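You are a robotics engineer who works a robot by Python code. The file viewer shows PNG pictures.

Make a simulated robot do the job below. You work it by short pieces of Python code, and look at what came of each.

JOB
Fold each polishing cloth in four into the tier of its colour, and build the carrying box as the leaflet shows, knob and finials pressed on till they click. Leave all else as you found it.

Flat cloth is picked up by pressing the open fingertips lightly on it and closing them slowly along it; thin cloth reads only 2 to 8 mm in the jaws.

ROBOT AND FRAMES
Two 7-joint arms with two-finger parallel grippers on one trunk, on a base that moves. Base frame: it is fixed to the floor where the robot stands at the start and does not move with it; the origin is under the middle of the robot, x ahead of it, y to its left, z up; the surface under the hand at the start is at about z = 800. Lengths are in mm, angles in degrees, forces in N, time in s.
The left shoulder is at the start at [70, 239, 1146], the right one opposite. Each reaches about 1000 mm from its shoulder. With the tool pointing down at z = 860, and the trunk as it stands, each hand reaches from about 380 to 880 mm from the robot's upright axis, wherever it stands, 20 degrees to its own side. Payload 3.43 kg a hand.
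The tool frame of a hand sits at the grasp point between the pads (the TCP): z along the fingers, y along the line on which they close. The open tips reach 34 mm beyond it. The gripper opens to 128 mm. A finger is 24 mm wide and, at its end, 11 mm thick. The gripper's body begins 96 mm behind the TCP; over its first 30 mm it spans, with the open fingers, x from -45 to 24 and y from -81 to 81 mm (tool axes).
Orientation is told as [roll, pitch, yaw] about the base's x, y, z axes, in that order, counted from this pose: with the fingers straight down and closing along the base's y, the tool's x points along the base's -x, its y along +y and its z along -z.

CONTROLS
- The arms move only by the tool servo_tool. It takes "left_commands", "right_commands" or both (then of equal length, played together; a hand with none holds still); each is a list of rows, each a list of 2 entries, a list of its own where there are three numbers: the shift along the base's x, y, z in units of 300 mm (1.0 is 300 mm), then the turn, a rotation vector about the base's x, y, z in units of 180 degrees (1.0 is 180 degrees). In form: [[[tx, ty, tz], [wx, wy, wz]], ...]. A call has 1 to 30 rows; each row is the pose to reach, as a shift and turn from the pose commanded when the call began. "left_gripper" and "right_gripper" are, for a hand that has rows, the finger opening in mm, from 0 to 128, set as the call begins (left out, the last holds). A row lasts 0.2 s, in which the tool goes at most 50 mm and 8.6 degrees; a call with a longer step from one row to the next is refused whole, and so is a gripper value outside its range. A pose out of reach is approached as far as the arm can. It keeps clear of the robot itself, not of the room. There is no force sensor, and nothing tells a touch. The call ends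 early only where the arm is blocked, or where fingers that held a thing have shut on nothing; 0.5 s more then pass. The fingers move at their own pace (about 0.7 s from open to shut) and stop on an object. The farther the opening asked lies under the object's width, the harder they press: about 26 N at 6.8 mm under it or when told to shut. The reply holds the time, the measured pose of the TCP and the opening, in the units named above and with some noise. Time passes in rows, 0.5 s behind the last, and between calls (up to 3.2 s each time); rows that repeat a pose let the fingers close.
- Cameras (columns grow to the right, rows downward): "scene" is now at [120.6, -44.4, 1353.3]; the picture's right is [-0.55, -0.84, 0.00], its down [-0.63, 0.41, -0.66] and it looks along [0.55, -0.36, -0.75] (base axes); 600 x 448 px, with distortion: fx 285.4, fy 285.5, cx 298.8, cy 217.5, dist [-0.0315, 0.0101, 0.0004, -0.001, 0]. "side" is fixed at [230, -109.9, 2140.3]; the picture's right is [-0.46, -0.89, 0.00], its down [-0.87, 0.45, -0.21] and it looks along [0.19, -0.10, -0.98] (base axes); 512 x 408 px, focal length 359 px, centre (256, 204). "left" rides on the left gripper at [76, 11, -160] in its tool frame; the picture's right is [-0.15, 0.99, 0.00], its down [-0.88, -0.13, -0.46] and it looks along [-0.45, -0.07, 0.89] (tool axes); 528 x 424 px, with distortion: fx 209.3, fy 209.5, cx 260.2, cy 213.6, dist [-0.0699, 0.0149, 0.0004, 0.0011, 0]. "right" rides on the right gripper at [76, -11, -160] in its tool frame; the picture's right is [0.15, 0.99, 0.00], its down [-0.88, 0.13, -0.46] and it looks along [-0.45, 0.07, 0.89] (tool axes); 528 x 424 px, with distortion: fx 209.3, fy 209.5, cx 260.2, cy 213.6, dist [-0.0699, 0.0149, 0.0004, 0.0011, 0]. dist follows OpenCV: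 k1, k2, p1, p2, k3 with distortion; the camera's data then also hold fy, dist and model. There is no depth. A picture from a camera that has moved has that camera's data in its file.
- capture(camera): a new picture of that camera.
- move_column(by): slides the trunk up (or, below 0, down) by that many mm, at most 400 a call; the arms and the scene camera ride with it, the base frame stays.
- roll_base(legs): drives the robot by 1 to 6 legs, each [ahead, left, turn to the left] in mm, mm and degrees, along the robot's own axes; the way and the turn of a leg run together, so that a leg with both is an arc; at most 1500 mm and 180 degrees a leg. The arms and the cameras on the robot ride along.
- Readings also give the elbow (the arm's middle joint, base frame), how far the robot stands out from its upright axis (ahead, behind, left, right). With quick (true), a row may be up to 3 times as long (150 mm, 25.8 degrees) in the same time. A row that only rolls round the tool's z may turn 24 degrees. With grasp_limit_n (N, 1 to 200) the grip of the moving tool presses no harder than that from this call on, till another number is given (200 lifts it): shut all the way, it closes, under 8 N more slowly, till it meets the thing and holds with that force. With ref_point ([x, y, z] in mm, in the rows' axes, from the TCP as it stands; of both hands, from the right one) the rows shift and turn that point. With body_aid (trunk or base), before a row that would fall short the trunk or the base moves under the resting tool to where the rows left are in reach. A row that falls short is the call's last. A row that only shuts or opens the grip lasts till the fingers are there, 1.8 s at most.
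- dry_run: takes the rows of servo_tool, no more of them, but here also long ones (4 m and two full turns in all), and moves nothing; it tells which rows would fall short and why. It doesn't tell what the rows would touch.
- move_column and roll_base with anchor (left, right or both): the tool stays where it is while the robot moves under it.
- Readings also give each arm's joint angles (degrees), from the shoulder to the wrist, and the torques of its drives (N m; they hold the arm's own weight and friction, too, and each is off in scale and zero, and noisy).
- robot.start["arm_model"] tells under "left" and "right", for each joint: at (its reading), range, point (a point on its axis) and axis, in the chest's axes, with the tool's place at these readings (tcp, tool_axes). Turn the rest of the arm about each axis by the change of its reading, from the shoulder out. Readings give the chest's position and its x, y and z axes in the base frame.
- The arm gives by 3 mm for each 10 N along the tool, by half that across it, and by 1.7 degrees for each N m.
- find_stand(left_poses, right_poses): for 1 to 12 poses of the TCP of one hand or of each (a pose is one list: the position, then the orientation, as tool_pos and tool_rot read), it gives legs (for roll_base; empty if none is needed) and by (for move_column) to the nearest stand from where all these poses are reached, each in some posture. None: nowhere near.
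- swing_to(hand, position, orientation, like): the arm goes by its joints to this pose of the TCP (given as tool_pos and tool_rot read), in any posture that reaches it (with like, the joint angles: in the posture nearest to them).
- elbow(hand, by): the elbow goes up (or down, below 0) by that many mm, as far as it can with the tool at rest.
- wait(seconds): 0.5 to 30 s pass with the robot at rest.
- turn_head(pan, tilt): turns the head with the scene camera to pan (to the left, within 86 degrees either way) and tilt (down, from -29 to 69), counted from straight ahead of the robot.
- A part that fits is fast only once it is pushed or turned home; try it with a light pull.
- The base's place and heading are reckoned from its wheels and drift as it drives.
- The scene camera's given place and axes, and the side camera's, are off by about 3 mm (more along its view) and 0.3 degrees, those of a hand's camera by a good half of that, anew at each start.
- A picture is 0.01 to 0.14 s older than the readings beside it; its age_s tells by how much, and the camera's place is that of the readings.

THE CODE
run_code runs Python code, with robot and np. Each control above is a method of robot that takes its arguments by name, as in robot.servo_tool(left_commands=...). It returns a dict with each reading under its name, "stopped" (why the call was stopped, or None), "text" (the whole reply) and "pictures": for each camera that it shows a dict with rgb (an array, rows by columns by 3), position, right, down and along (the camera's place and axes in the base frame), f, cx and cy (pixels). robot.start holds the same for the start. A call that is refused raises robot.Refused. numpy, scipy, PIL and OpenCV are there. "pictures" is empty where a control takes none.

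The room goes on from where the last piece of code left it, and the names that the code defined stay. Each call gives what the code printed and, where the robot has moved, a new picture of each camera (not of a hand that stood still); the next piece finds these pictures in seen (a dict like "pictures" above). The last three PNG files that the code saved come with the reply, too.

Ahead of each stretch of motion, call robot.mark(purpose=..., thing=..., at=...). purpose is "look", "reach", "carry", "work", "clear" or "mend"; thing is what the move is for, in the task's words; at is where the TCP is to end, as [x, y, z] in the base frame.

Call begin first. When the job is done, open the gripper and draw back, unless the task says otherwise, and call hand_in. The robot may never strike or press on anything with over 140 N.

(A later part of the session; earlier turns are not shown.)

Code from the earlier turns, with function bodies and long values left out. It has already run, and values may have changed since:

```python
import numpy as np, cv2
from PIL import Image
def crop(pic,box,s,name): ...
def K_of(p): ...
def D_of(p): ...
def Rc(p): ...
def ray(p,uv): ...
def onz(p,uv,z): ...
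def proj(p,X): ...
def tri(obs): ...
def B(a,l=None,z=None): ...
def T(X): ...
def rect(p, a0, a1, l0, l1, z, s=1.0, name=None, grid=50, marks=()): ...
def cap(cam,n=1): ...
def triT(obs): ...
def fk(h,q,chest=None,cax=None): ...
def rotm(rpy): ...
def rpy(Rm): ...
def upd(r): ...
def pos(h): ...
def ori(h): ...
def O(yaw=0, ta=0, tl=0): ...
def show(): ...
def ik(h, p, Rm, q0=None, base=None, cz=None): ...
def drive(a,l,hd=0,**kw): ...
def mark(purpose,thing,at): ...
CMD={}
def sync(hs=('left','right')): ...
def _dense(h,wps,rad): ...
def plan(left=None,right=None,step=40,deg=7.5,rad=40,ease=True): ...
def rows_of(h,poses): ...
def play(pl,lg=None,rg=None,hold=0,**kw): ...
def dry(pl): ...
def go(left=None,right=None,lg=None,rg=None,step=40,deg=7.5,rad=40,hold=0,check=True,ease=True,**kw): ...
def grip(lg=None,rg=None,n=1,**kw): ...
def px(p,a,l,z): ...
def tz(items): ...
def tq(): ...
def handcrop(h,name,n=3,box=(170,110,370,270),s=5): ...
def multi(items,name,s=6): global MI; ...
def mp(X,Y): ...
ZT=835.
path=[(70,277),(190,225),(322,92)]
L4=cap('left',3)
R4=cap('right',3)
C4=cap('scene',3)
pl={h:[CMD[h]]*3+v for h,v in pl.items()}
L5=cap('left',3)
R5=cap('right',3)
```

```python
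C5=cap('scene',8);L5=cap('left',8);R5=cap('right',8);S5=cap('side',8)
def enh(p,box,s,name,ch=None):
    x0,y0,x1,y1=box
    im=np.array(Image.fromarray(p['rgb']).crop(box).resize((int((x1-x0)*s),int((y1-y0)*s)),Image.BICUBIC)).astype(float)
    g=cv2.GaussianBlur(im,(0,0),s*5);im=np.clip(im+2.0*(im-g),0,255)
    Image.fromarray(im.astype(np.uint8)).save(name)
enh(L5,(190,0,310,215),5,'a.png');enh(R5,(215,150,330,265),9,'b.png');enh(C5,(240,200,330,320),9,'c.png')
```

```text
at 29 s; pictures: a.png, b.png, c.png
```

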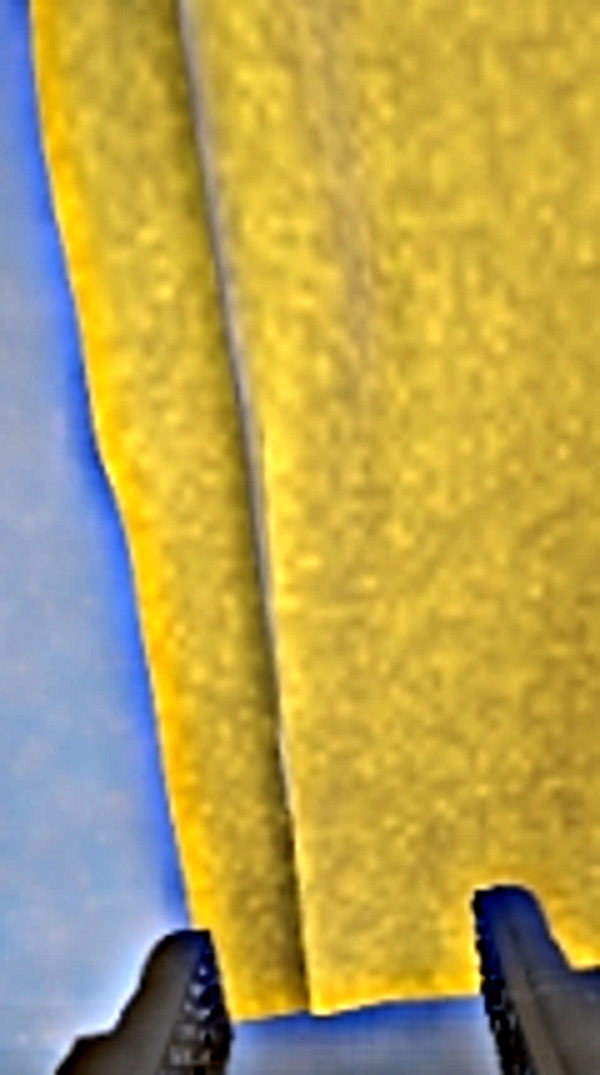

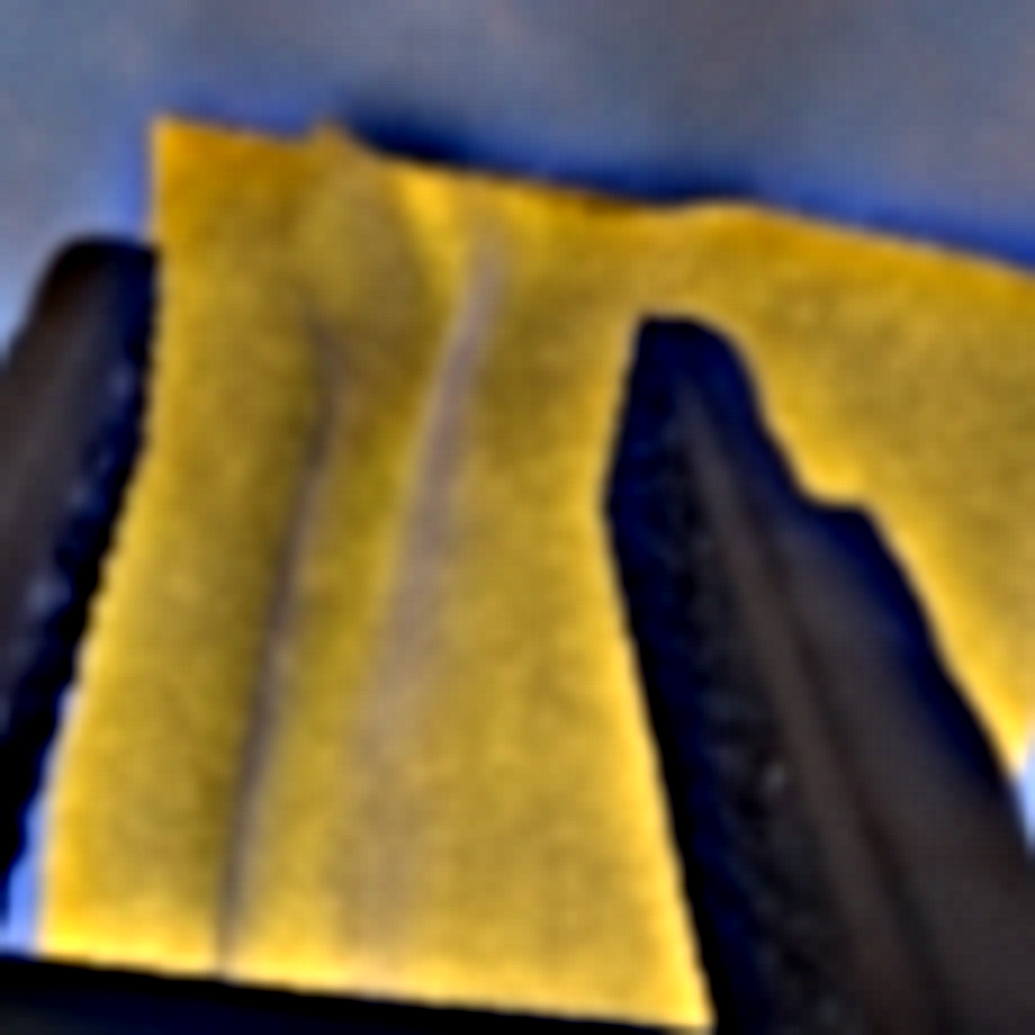

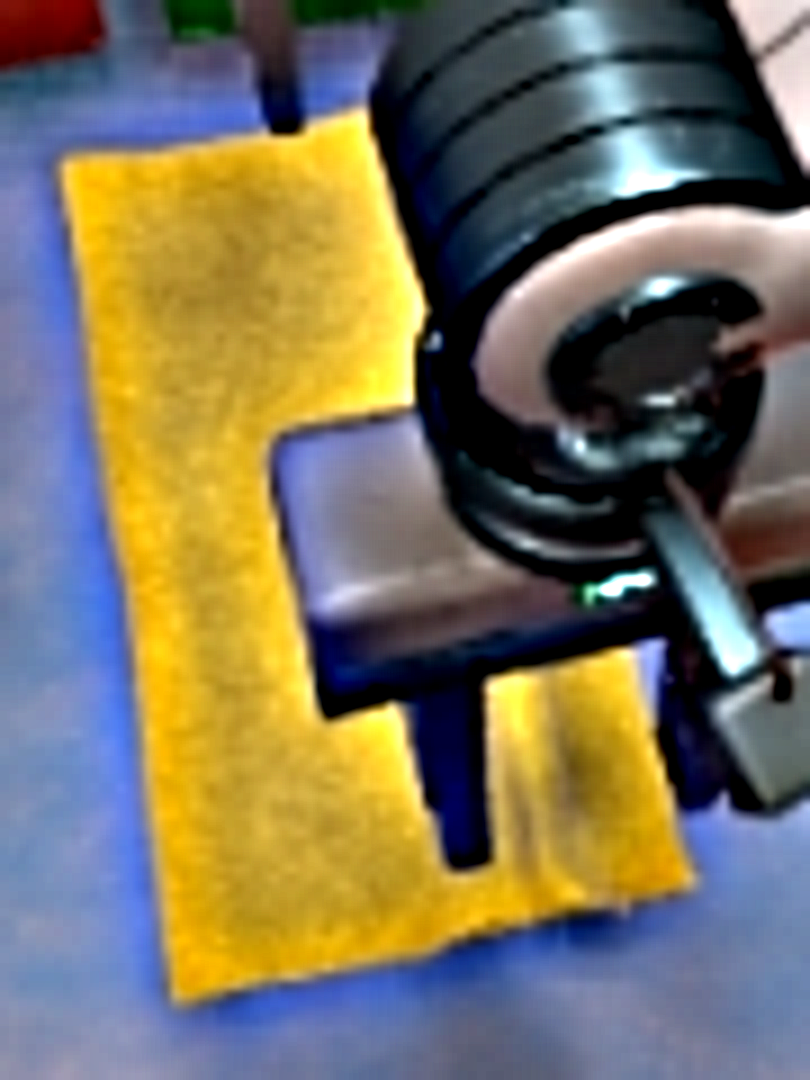

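```python
mark('mend','yellow polishing cloth',(490,150,ZT))
go(left=[((624,146,868),O(89)),((624.5,145.5,832.5),O(89))],right=[((365,152,868),O(-91)),((365.5,151.5,832.5),O(-91))],lg=28,rg=28,step=22,deg=8.3,rad=10)
handcrop('left','a.png');handcrop('right','b.png');
```

```text
left at [622.8 145.9 835. ] err [-1.7  0.4  2.5] [ 0.2 -0.  -0. ] w 26.8 elb [ 499.6  453.2 1151. ]
right at [364.2 152.3 835. ] err [-1.3  0.8  2.5] [-0.  -0.1 -0.1] w 26.8 elb [ 273.2 -173.5 1077. ]
at 32 s; pictures: scene, right, left, side, a.png, b.png
```

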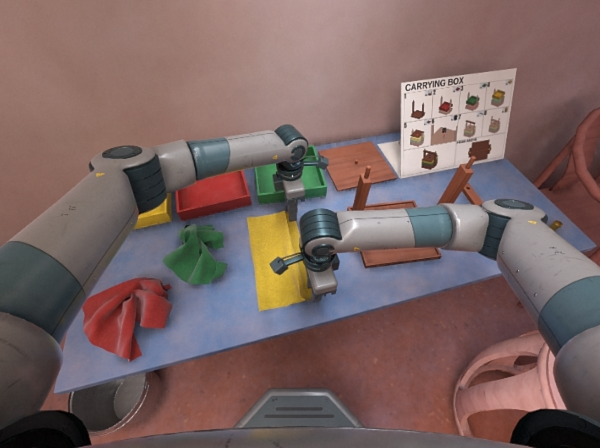

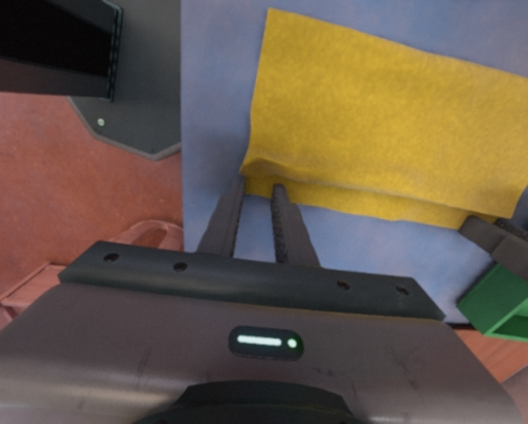

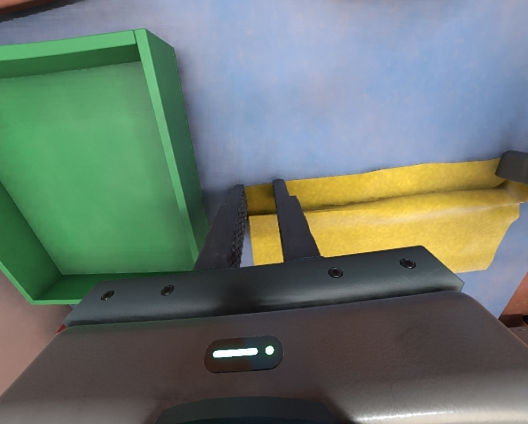

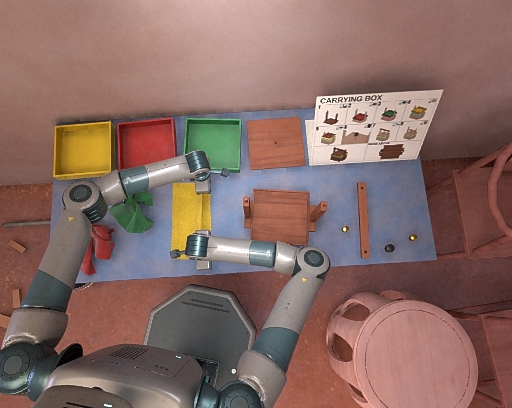

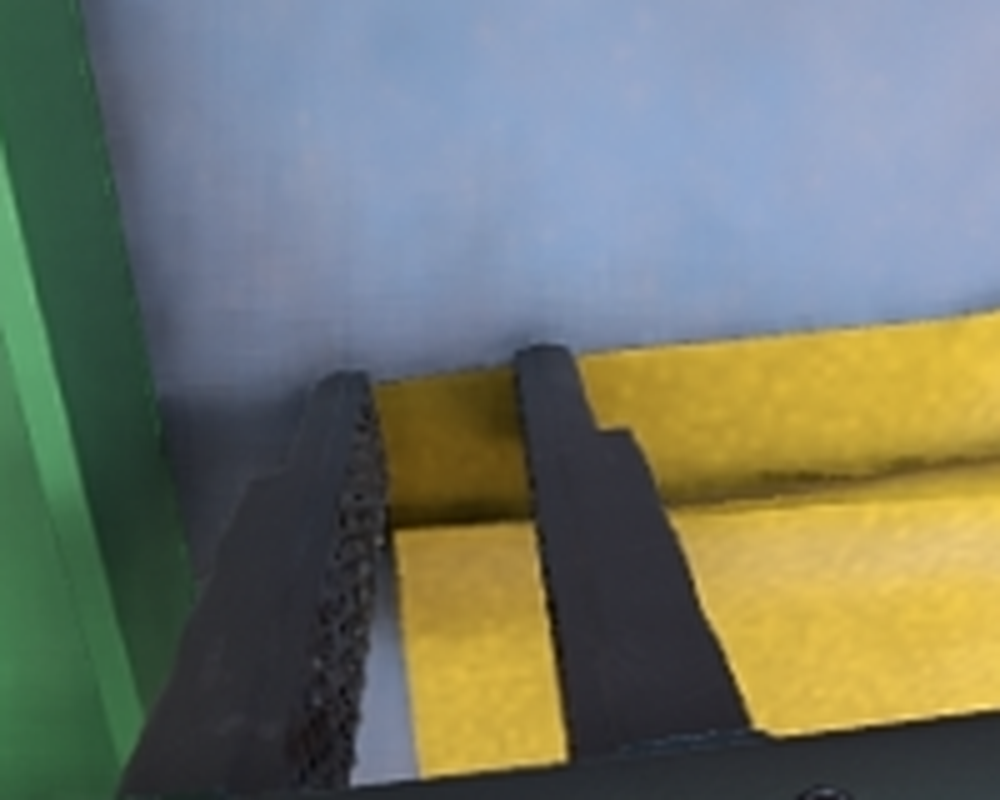

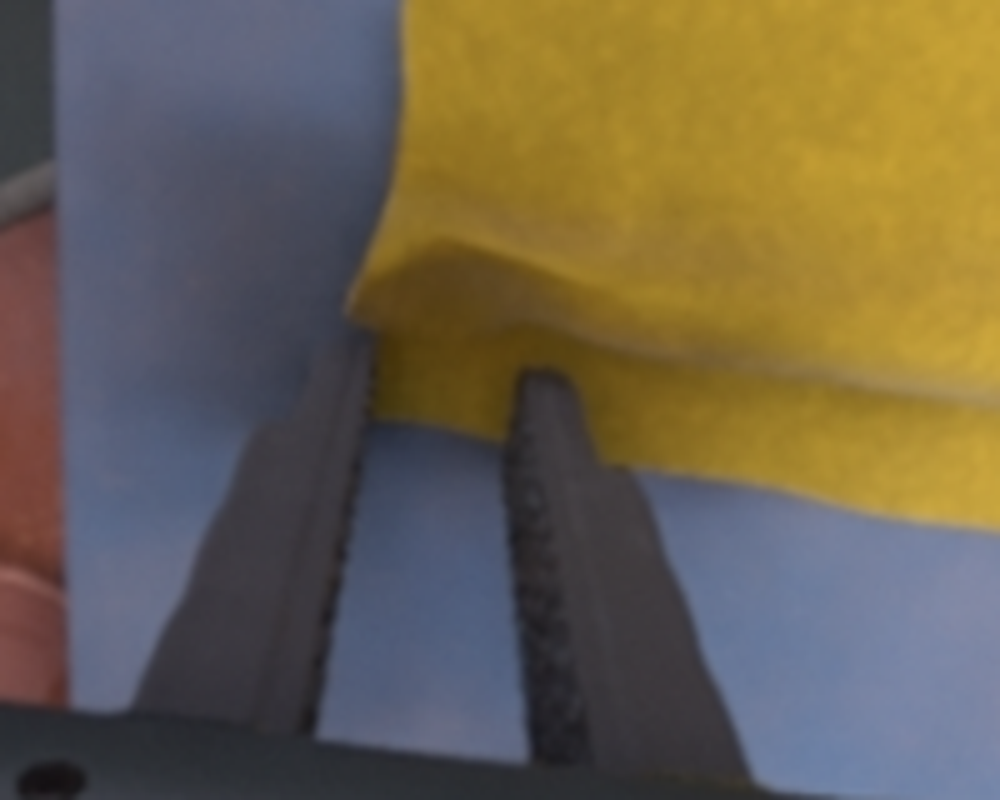

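```python
def pinch(dl=None,dr=None,n=3,hold=2,lim=20):
    pl={}
    for h,d in(('left',dl),('right',dr)):
        if d is None: continue
        p,Rm=CMD[h];d=np.array(d,float)
        pl[h]=[(p+d*(i+1)/n,Rm) for i in range(n)]
    return play(pl,lg=0 if dl is not None else None,rg=0 if dr is not None else None,hold=hold,grasp_limit_n=lim)
pinch((-12,0,0),(12,0,0),n=2)
handcrop('left','a.png');handcrop('right','b.png');
```

```text
left at [611.4 145.7 835. ] err [-1.1  0.2  2.5] [ 0.3 -0.   0.1] w 0.0 elb [ 499.8  457.6 1150. ]
right at [376.5 152.6 835.1] err [-1.   1.1  2.6] [ 0.   0.  -0.1] w 0.0 elb [ 277.4 -170.6 1080. ]
at 33 s; pictures: scene, right, left, side, a.png, b.png
```

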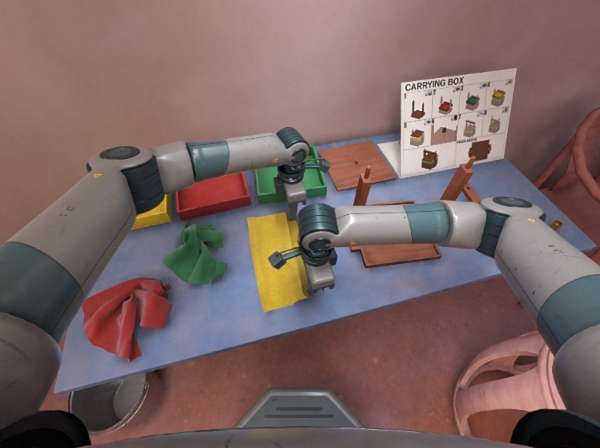

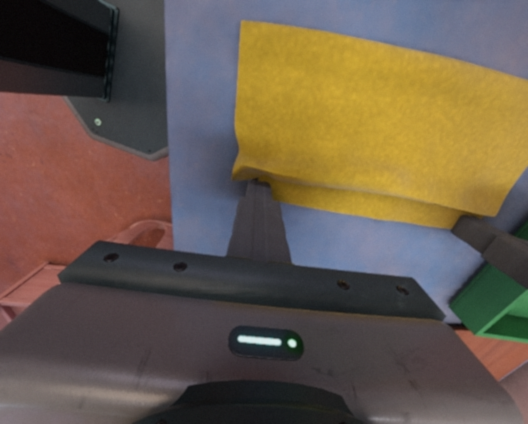

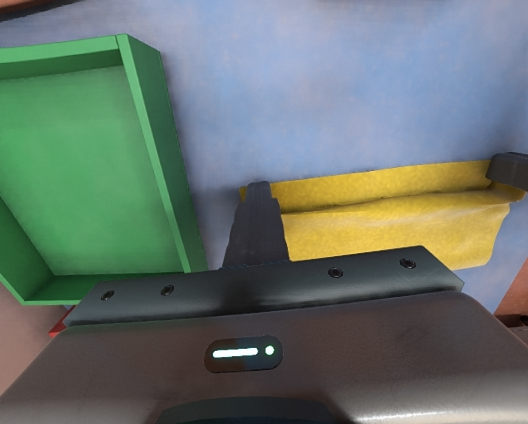

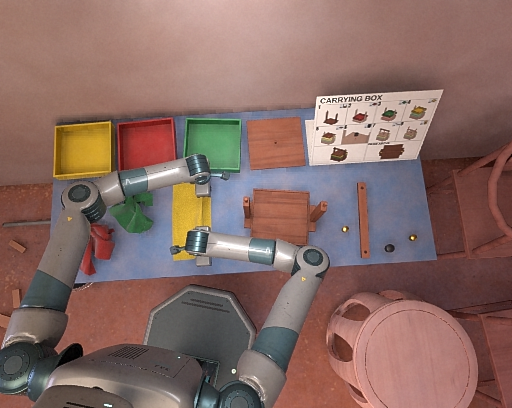

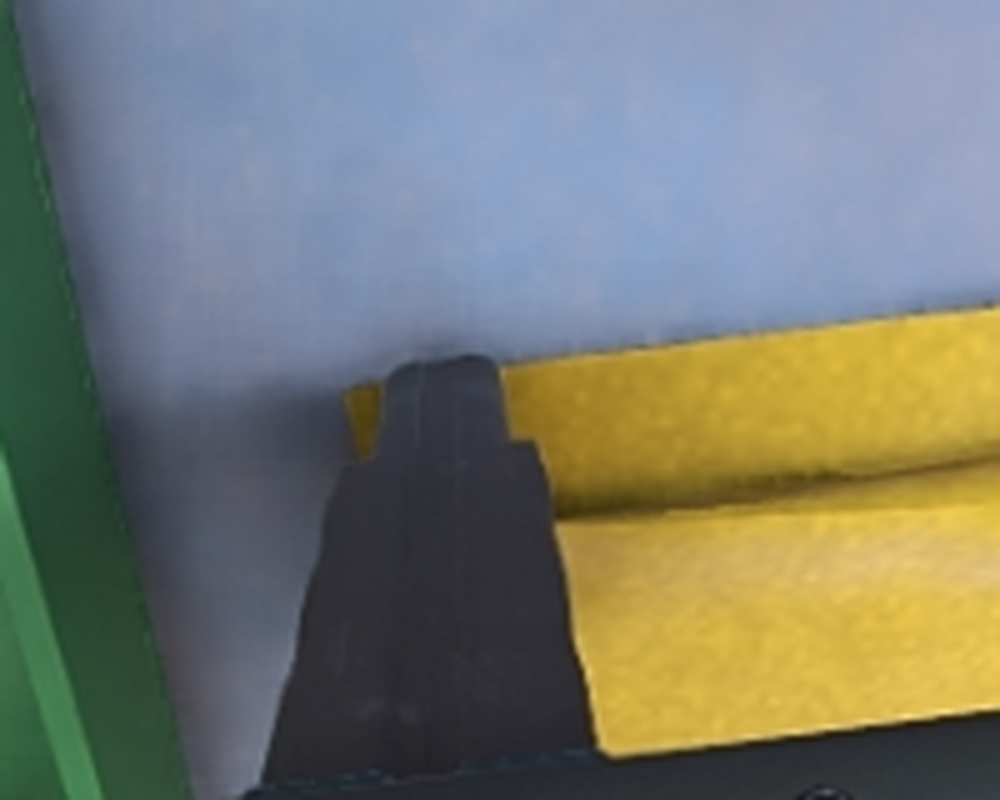

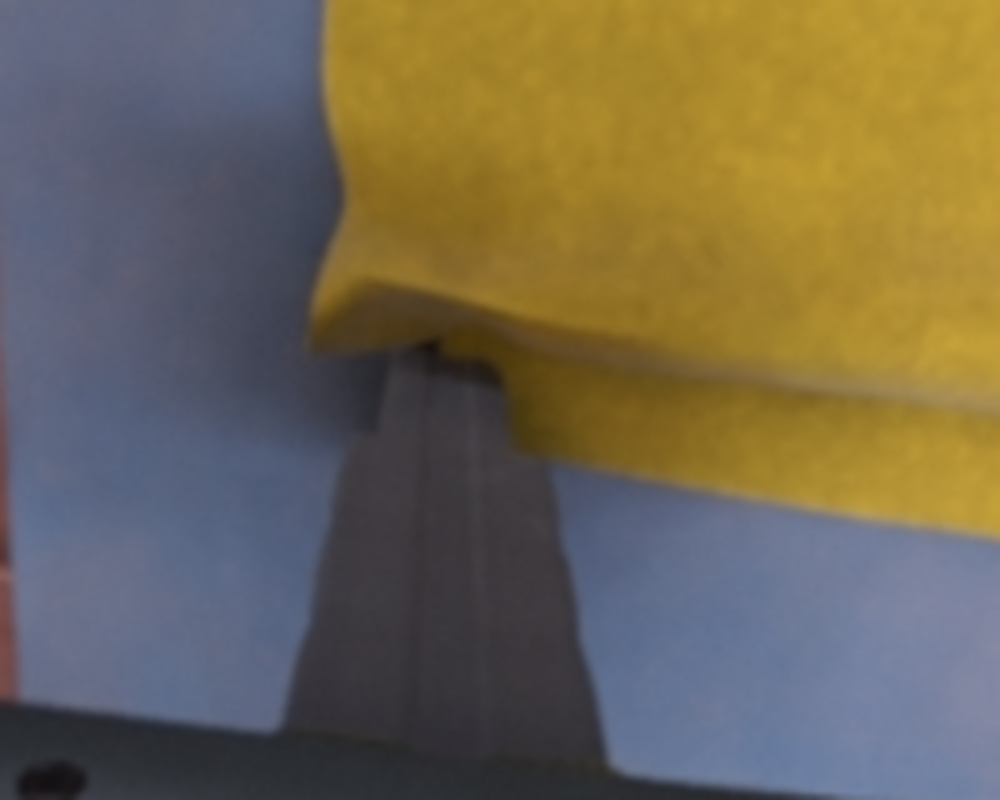

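```python
pl=plan(left=[(612,146,850),(614,146,868)],right=[(377,152,850),(374,152,868)],step=14)
play(pl)
grip(44,44,n=2)
L6=cap('left',4);R6=cap('right',4)
rect(L6,420,680,80,340,803,4.,'a.png',grid=20);rect(R6,320,680,80,340,803,3.5,'b.png',grid=20);
```

```text
left at [613.2 146.6 869. ] err [-0.8  0.6  1. ] [ 0.2 -0.   0.1] w 0.0 elb [ 506.9  464.  1169. ]
right at [372.7 153.  869.5] err [-1.3  1.   1.5] [-0.2  0.1 -0. ] w 0.0 elb [ 285.8 -172.3 1096. ]
left at [613.2 146.  869.1] err [-0.8 -0.   1.1] [0.3 0.1 0.1] w 44.5 elb [ 506.3  462.7 1169. ]
right at [372.8 152.6 868.6] err [-1.2  0.6  0.6] [-0.2  0.2 -0. ] w 44.5 elb [ 285.8 -172.3 1096. ]
at 36 s; pictures: scene, right, left, side, a.png, b.png
```

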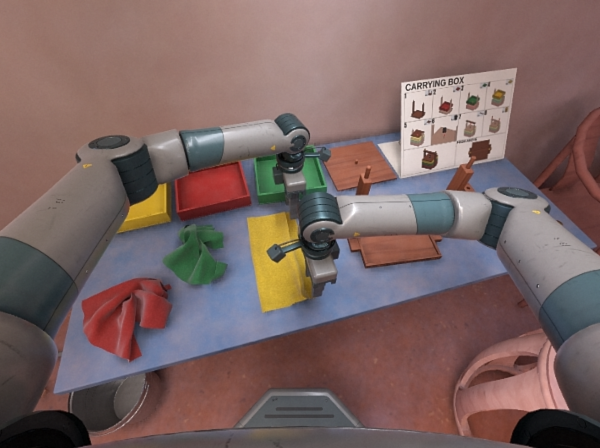

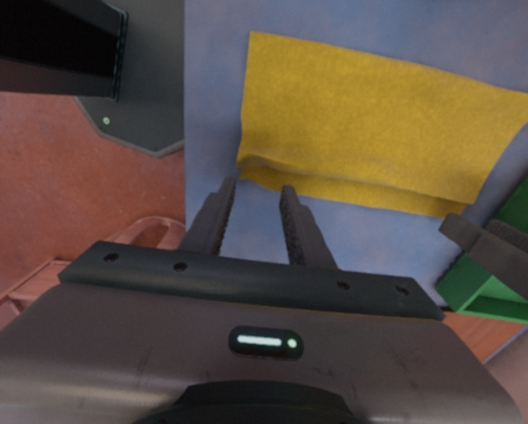

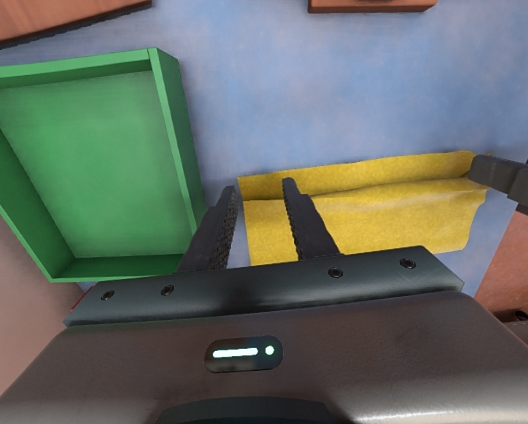

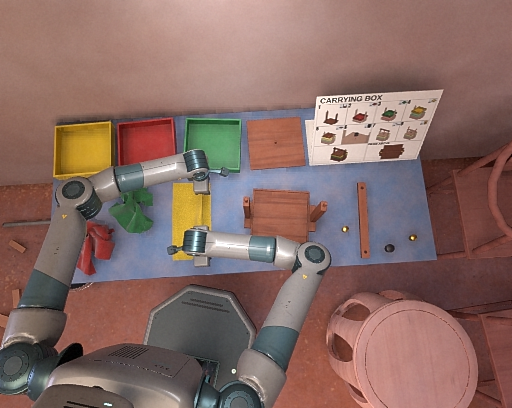

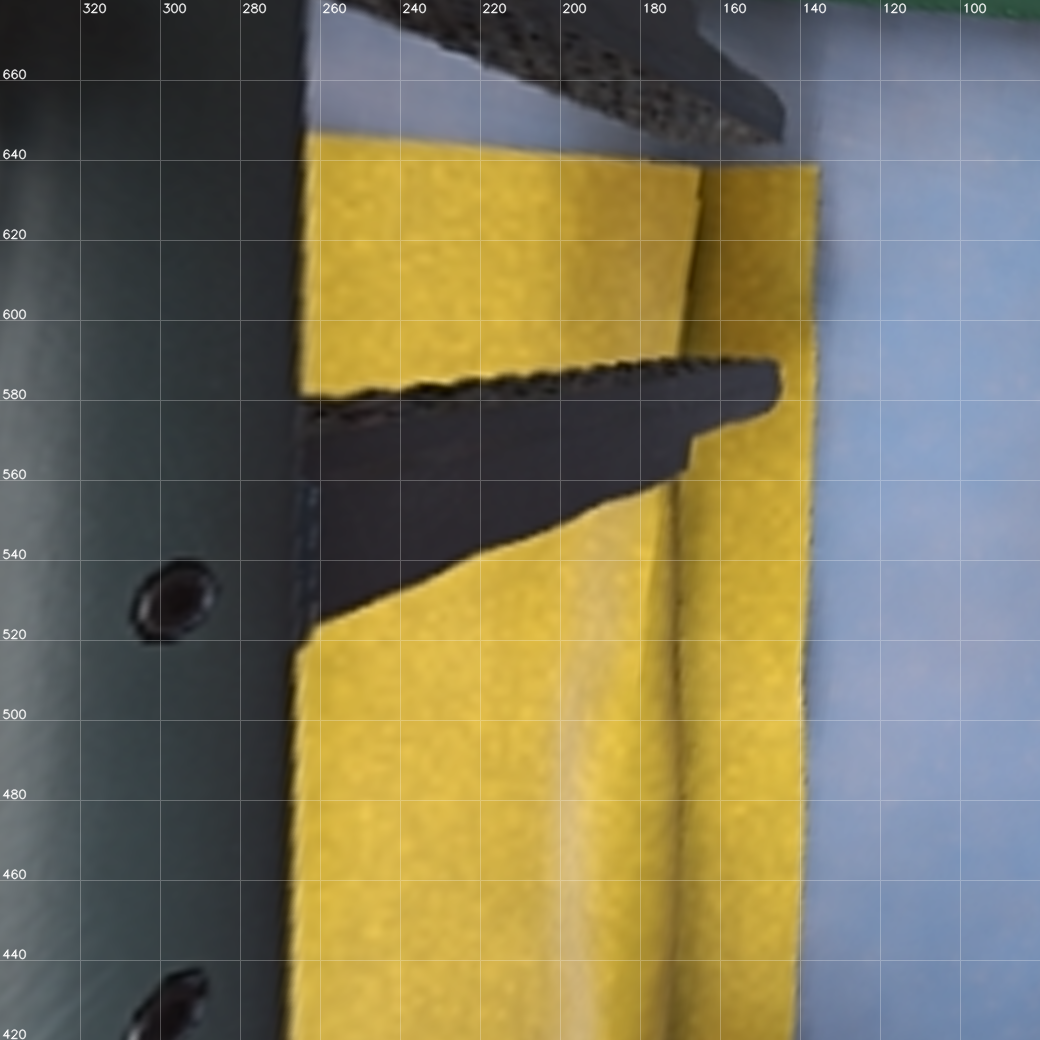

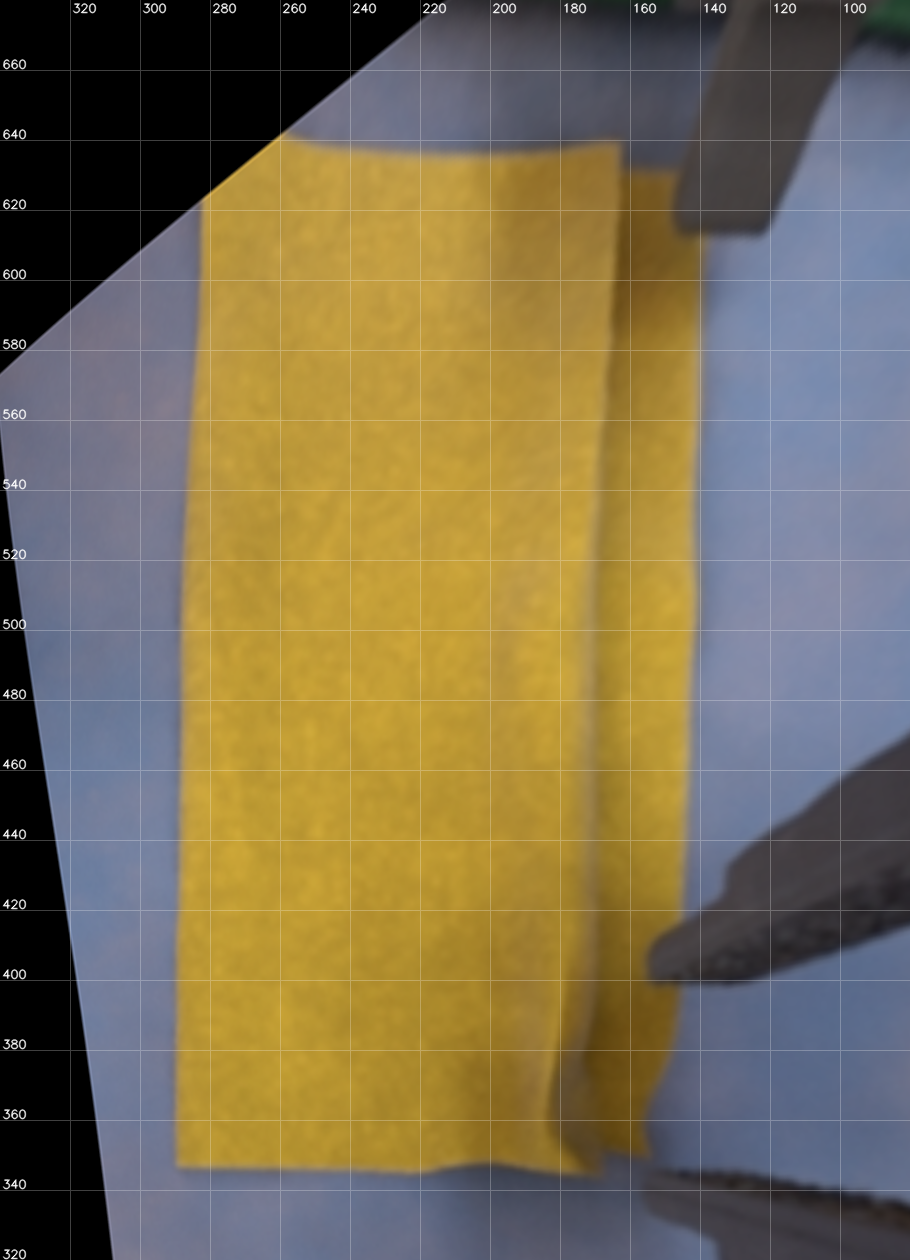

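```python
go(left=[(613,145.5,832.7),(595,145.5,832.7)],right=[(376,153,832.7),(394,153,832.7)],step=12,rad=0,ease=False)
a1=cap('left');a2=cap('right')
grip(0,0,n=4,grasp_limit_n=20)
b1=cap('left');b2=cap('right')
multi([(a1,(190,120,400,270)),(b1,(190,120,400,270))],'a.png',3);multi([(a2,(190,120,400,270)),(b2,(190,120,400,270))],'b.png',3)
```

```text
left at [594.4 146.4 835. ] err [-0.6  0.9  2.3] [ 0.2 -0.  -0. ] w 44.5 elb [ 500.2  464.3 1149. ]
right at [392.6 154.  835.2] err [-1.4  1.   2.5] [-0.2  0.2 -0. ] w 44.2 elb [ 283.5 -164.6 1083. ]
left at [594.1 146.  835. ] err [-0.9  0.5  2.3] [ 0.3  0.1 -0.1] w 2.0 elb [ 500.6  463.4 1149. ]
right at [393.2 154.1 835.1] err [-0.8  1.1  2.4] [ 0.1 -0.  -0.1] w 2.0 elb [ 283.  -165.9 1083. ]
at 40 s; pictures: scene, right, left, side, a.png, b.png
```

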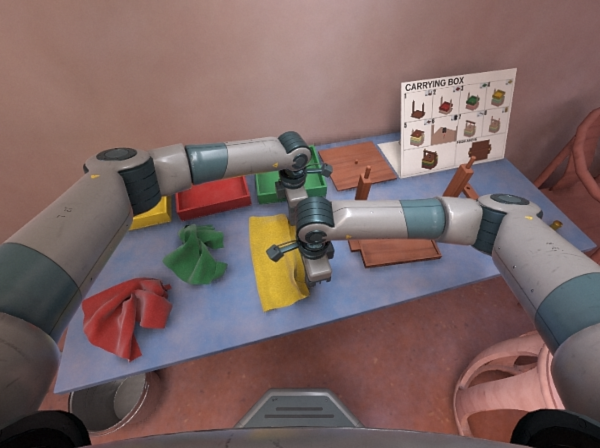

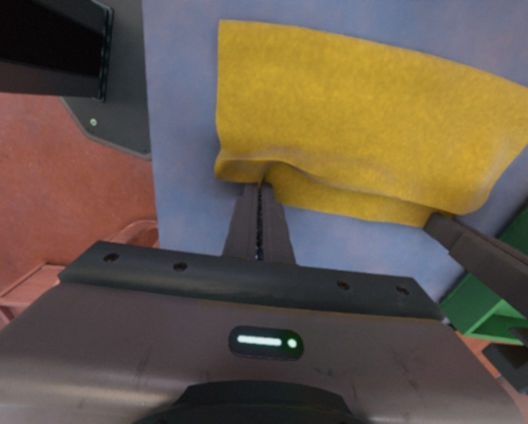

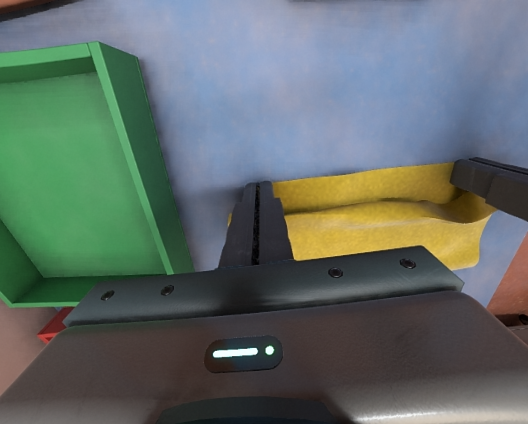

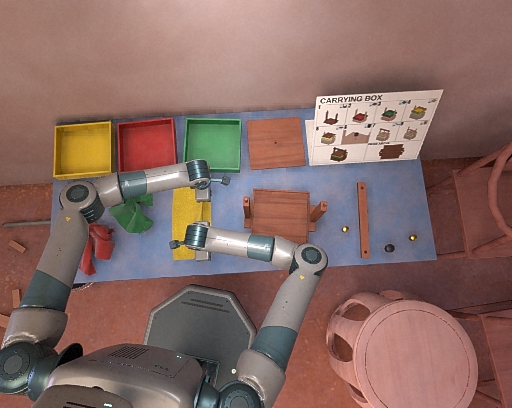

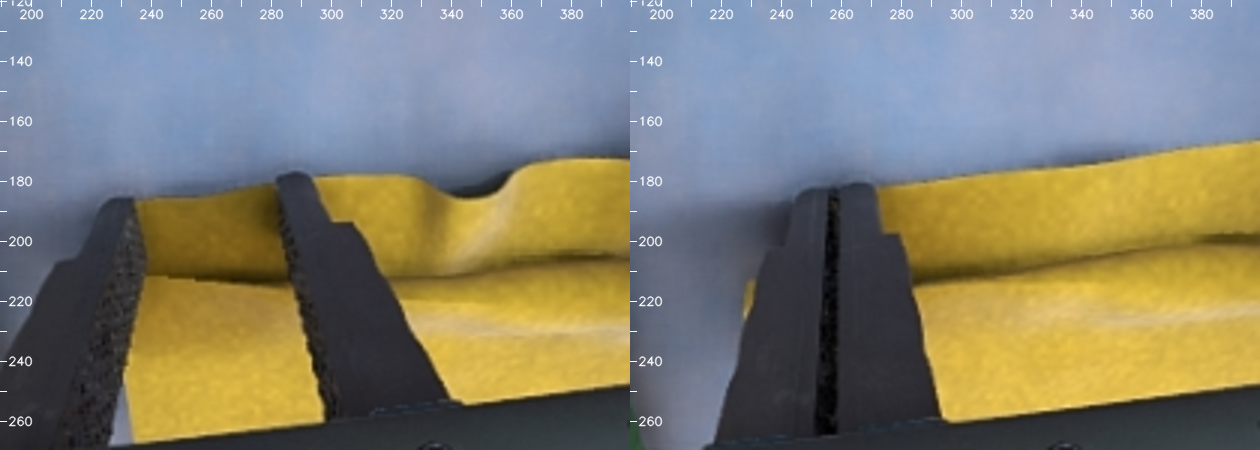

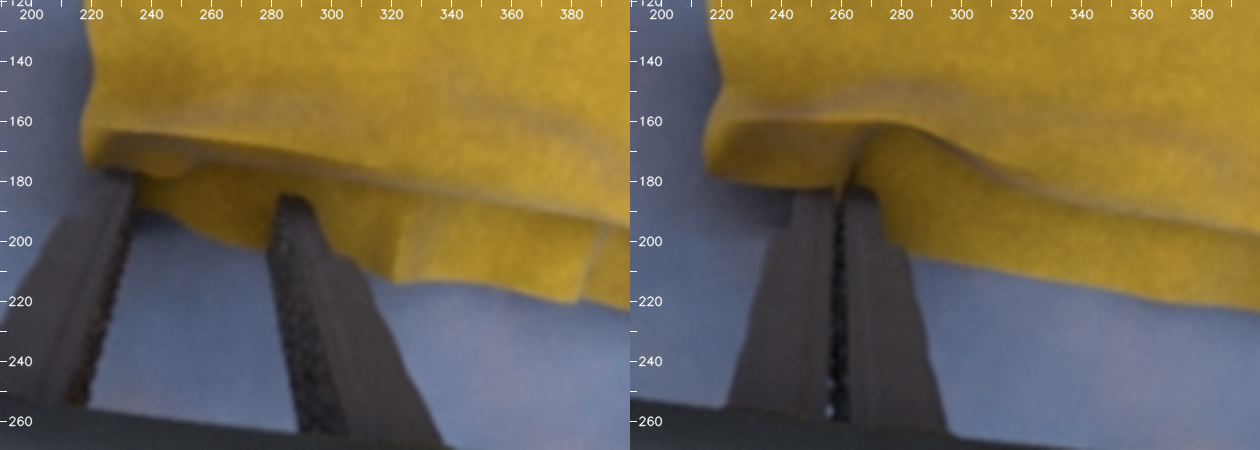

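```python
mark('mend','yellow polishing cloth',(490,90,ZT+315))
go(left=[(594,185,ZT+150),(592,150,ZT+315),(592,90,ZT+312)],right=[(394,190,ZT+150),(392,150,ZT+315),(392,90,ZT+312)],step=35,grasp_limit_n=200)
L7=cap('left',3);R7=cap('right',3);C7=cap('scene',3)
multi([(C7,(260,120,380,320))],'a.png',5)
```

```text
left at [ 591.4   90.5 1148.4] err [-0.6  0.5  1.4] [ 0.1 -0.  -0. ] w 2.0 elb [ 513.1  417.6 1328. ]
right at [ 391.    90.7 1148.3] err [-1.   0.7  1.3] [0.1 0.1 0. ] w 2.0 elb [ 293.4 -229.1 1338. ]
at 46 s; pictures: scene, right, left, side, a.png
```

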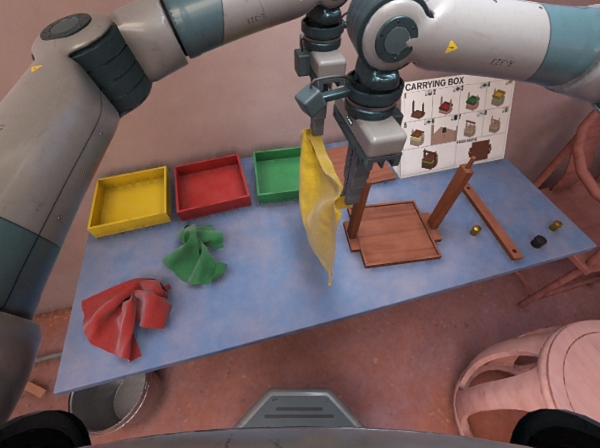

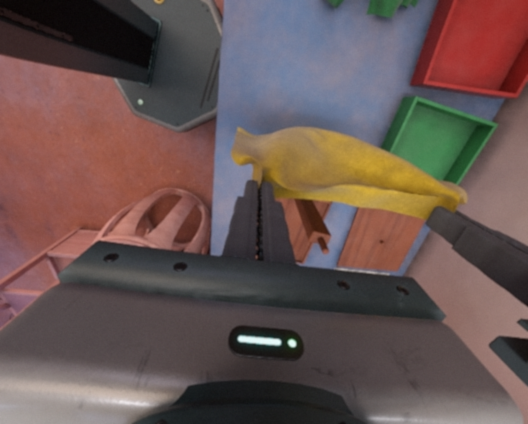

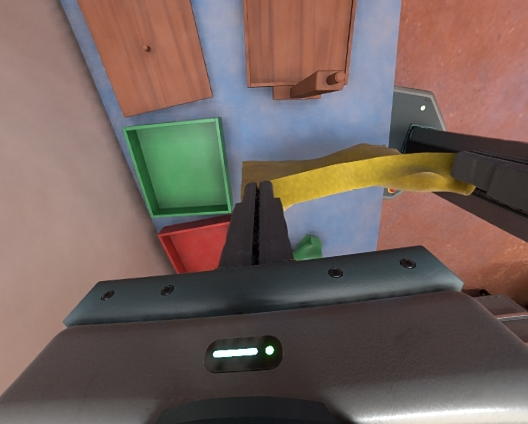

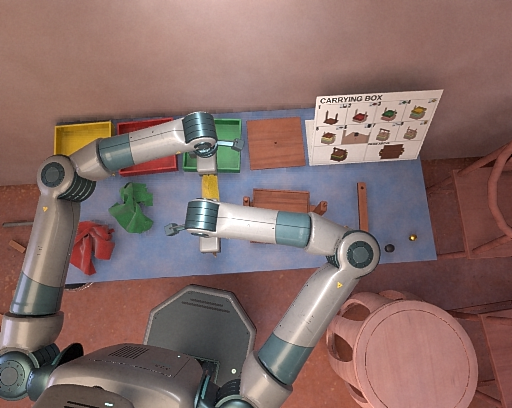

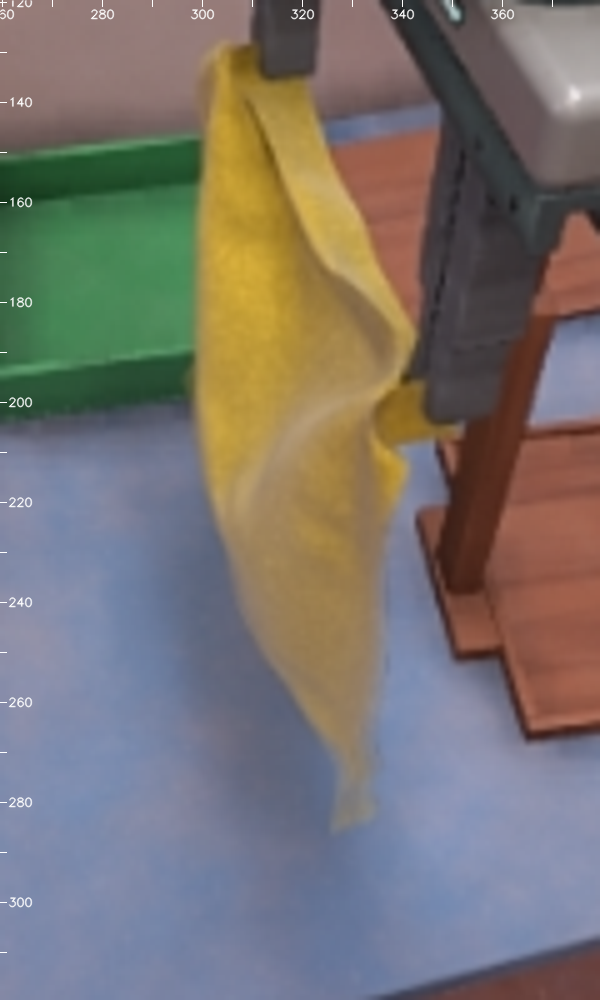

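```python
mark('work','yellow polishing cloth',(490,305,ZT+110))
path=[(85,285),(180,238),(308,110)]
go(left=[(594,l,ZT+h) for l,h in path],right=[(388,l,ZT+h) for l,h in path],step=28,rad=30)
L4=cap('left',3);R4=cap('right',3);C4=cap('scene',3)
rect(L4,300,680,50,400,801,3.,'a.png',grid=20);rect(R4,300,680,50,400,801,3.,'b.png',grid=20);rect(C4,300,680,50,400,801,3.,'c.png',grid=20);
```

```text
left at [593.4 309.4 946. ] err [-0.6  1.4  1. ] [ 0.   0.1 -0. ] w 2.0 elb [ 502.2  635.7 1214. ]
right at [387.7 309.  945.6] err [-0.3  1.   0.6] [-0.2  0.2 -0. ] w 2.0 elb [ 386.9  -27.2 1207. ]
at 50 s; pictures: scene, right, left, side, a.png, b.png, c.png
```

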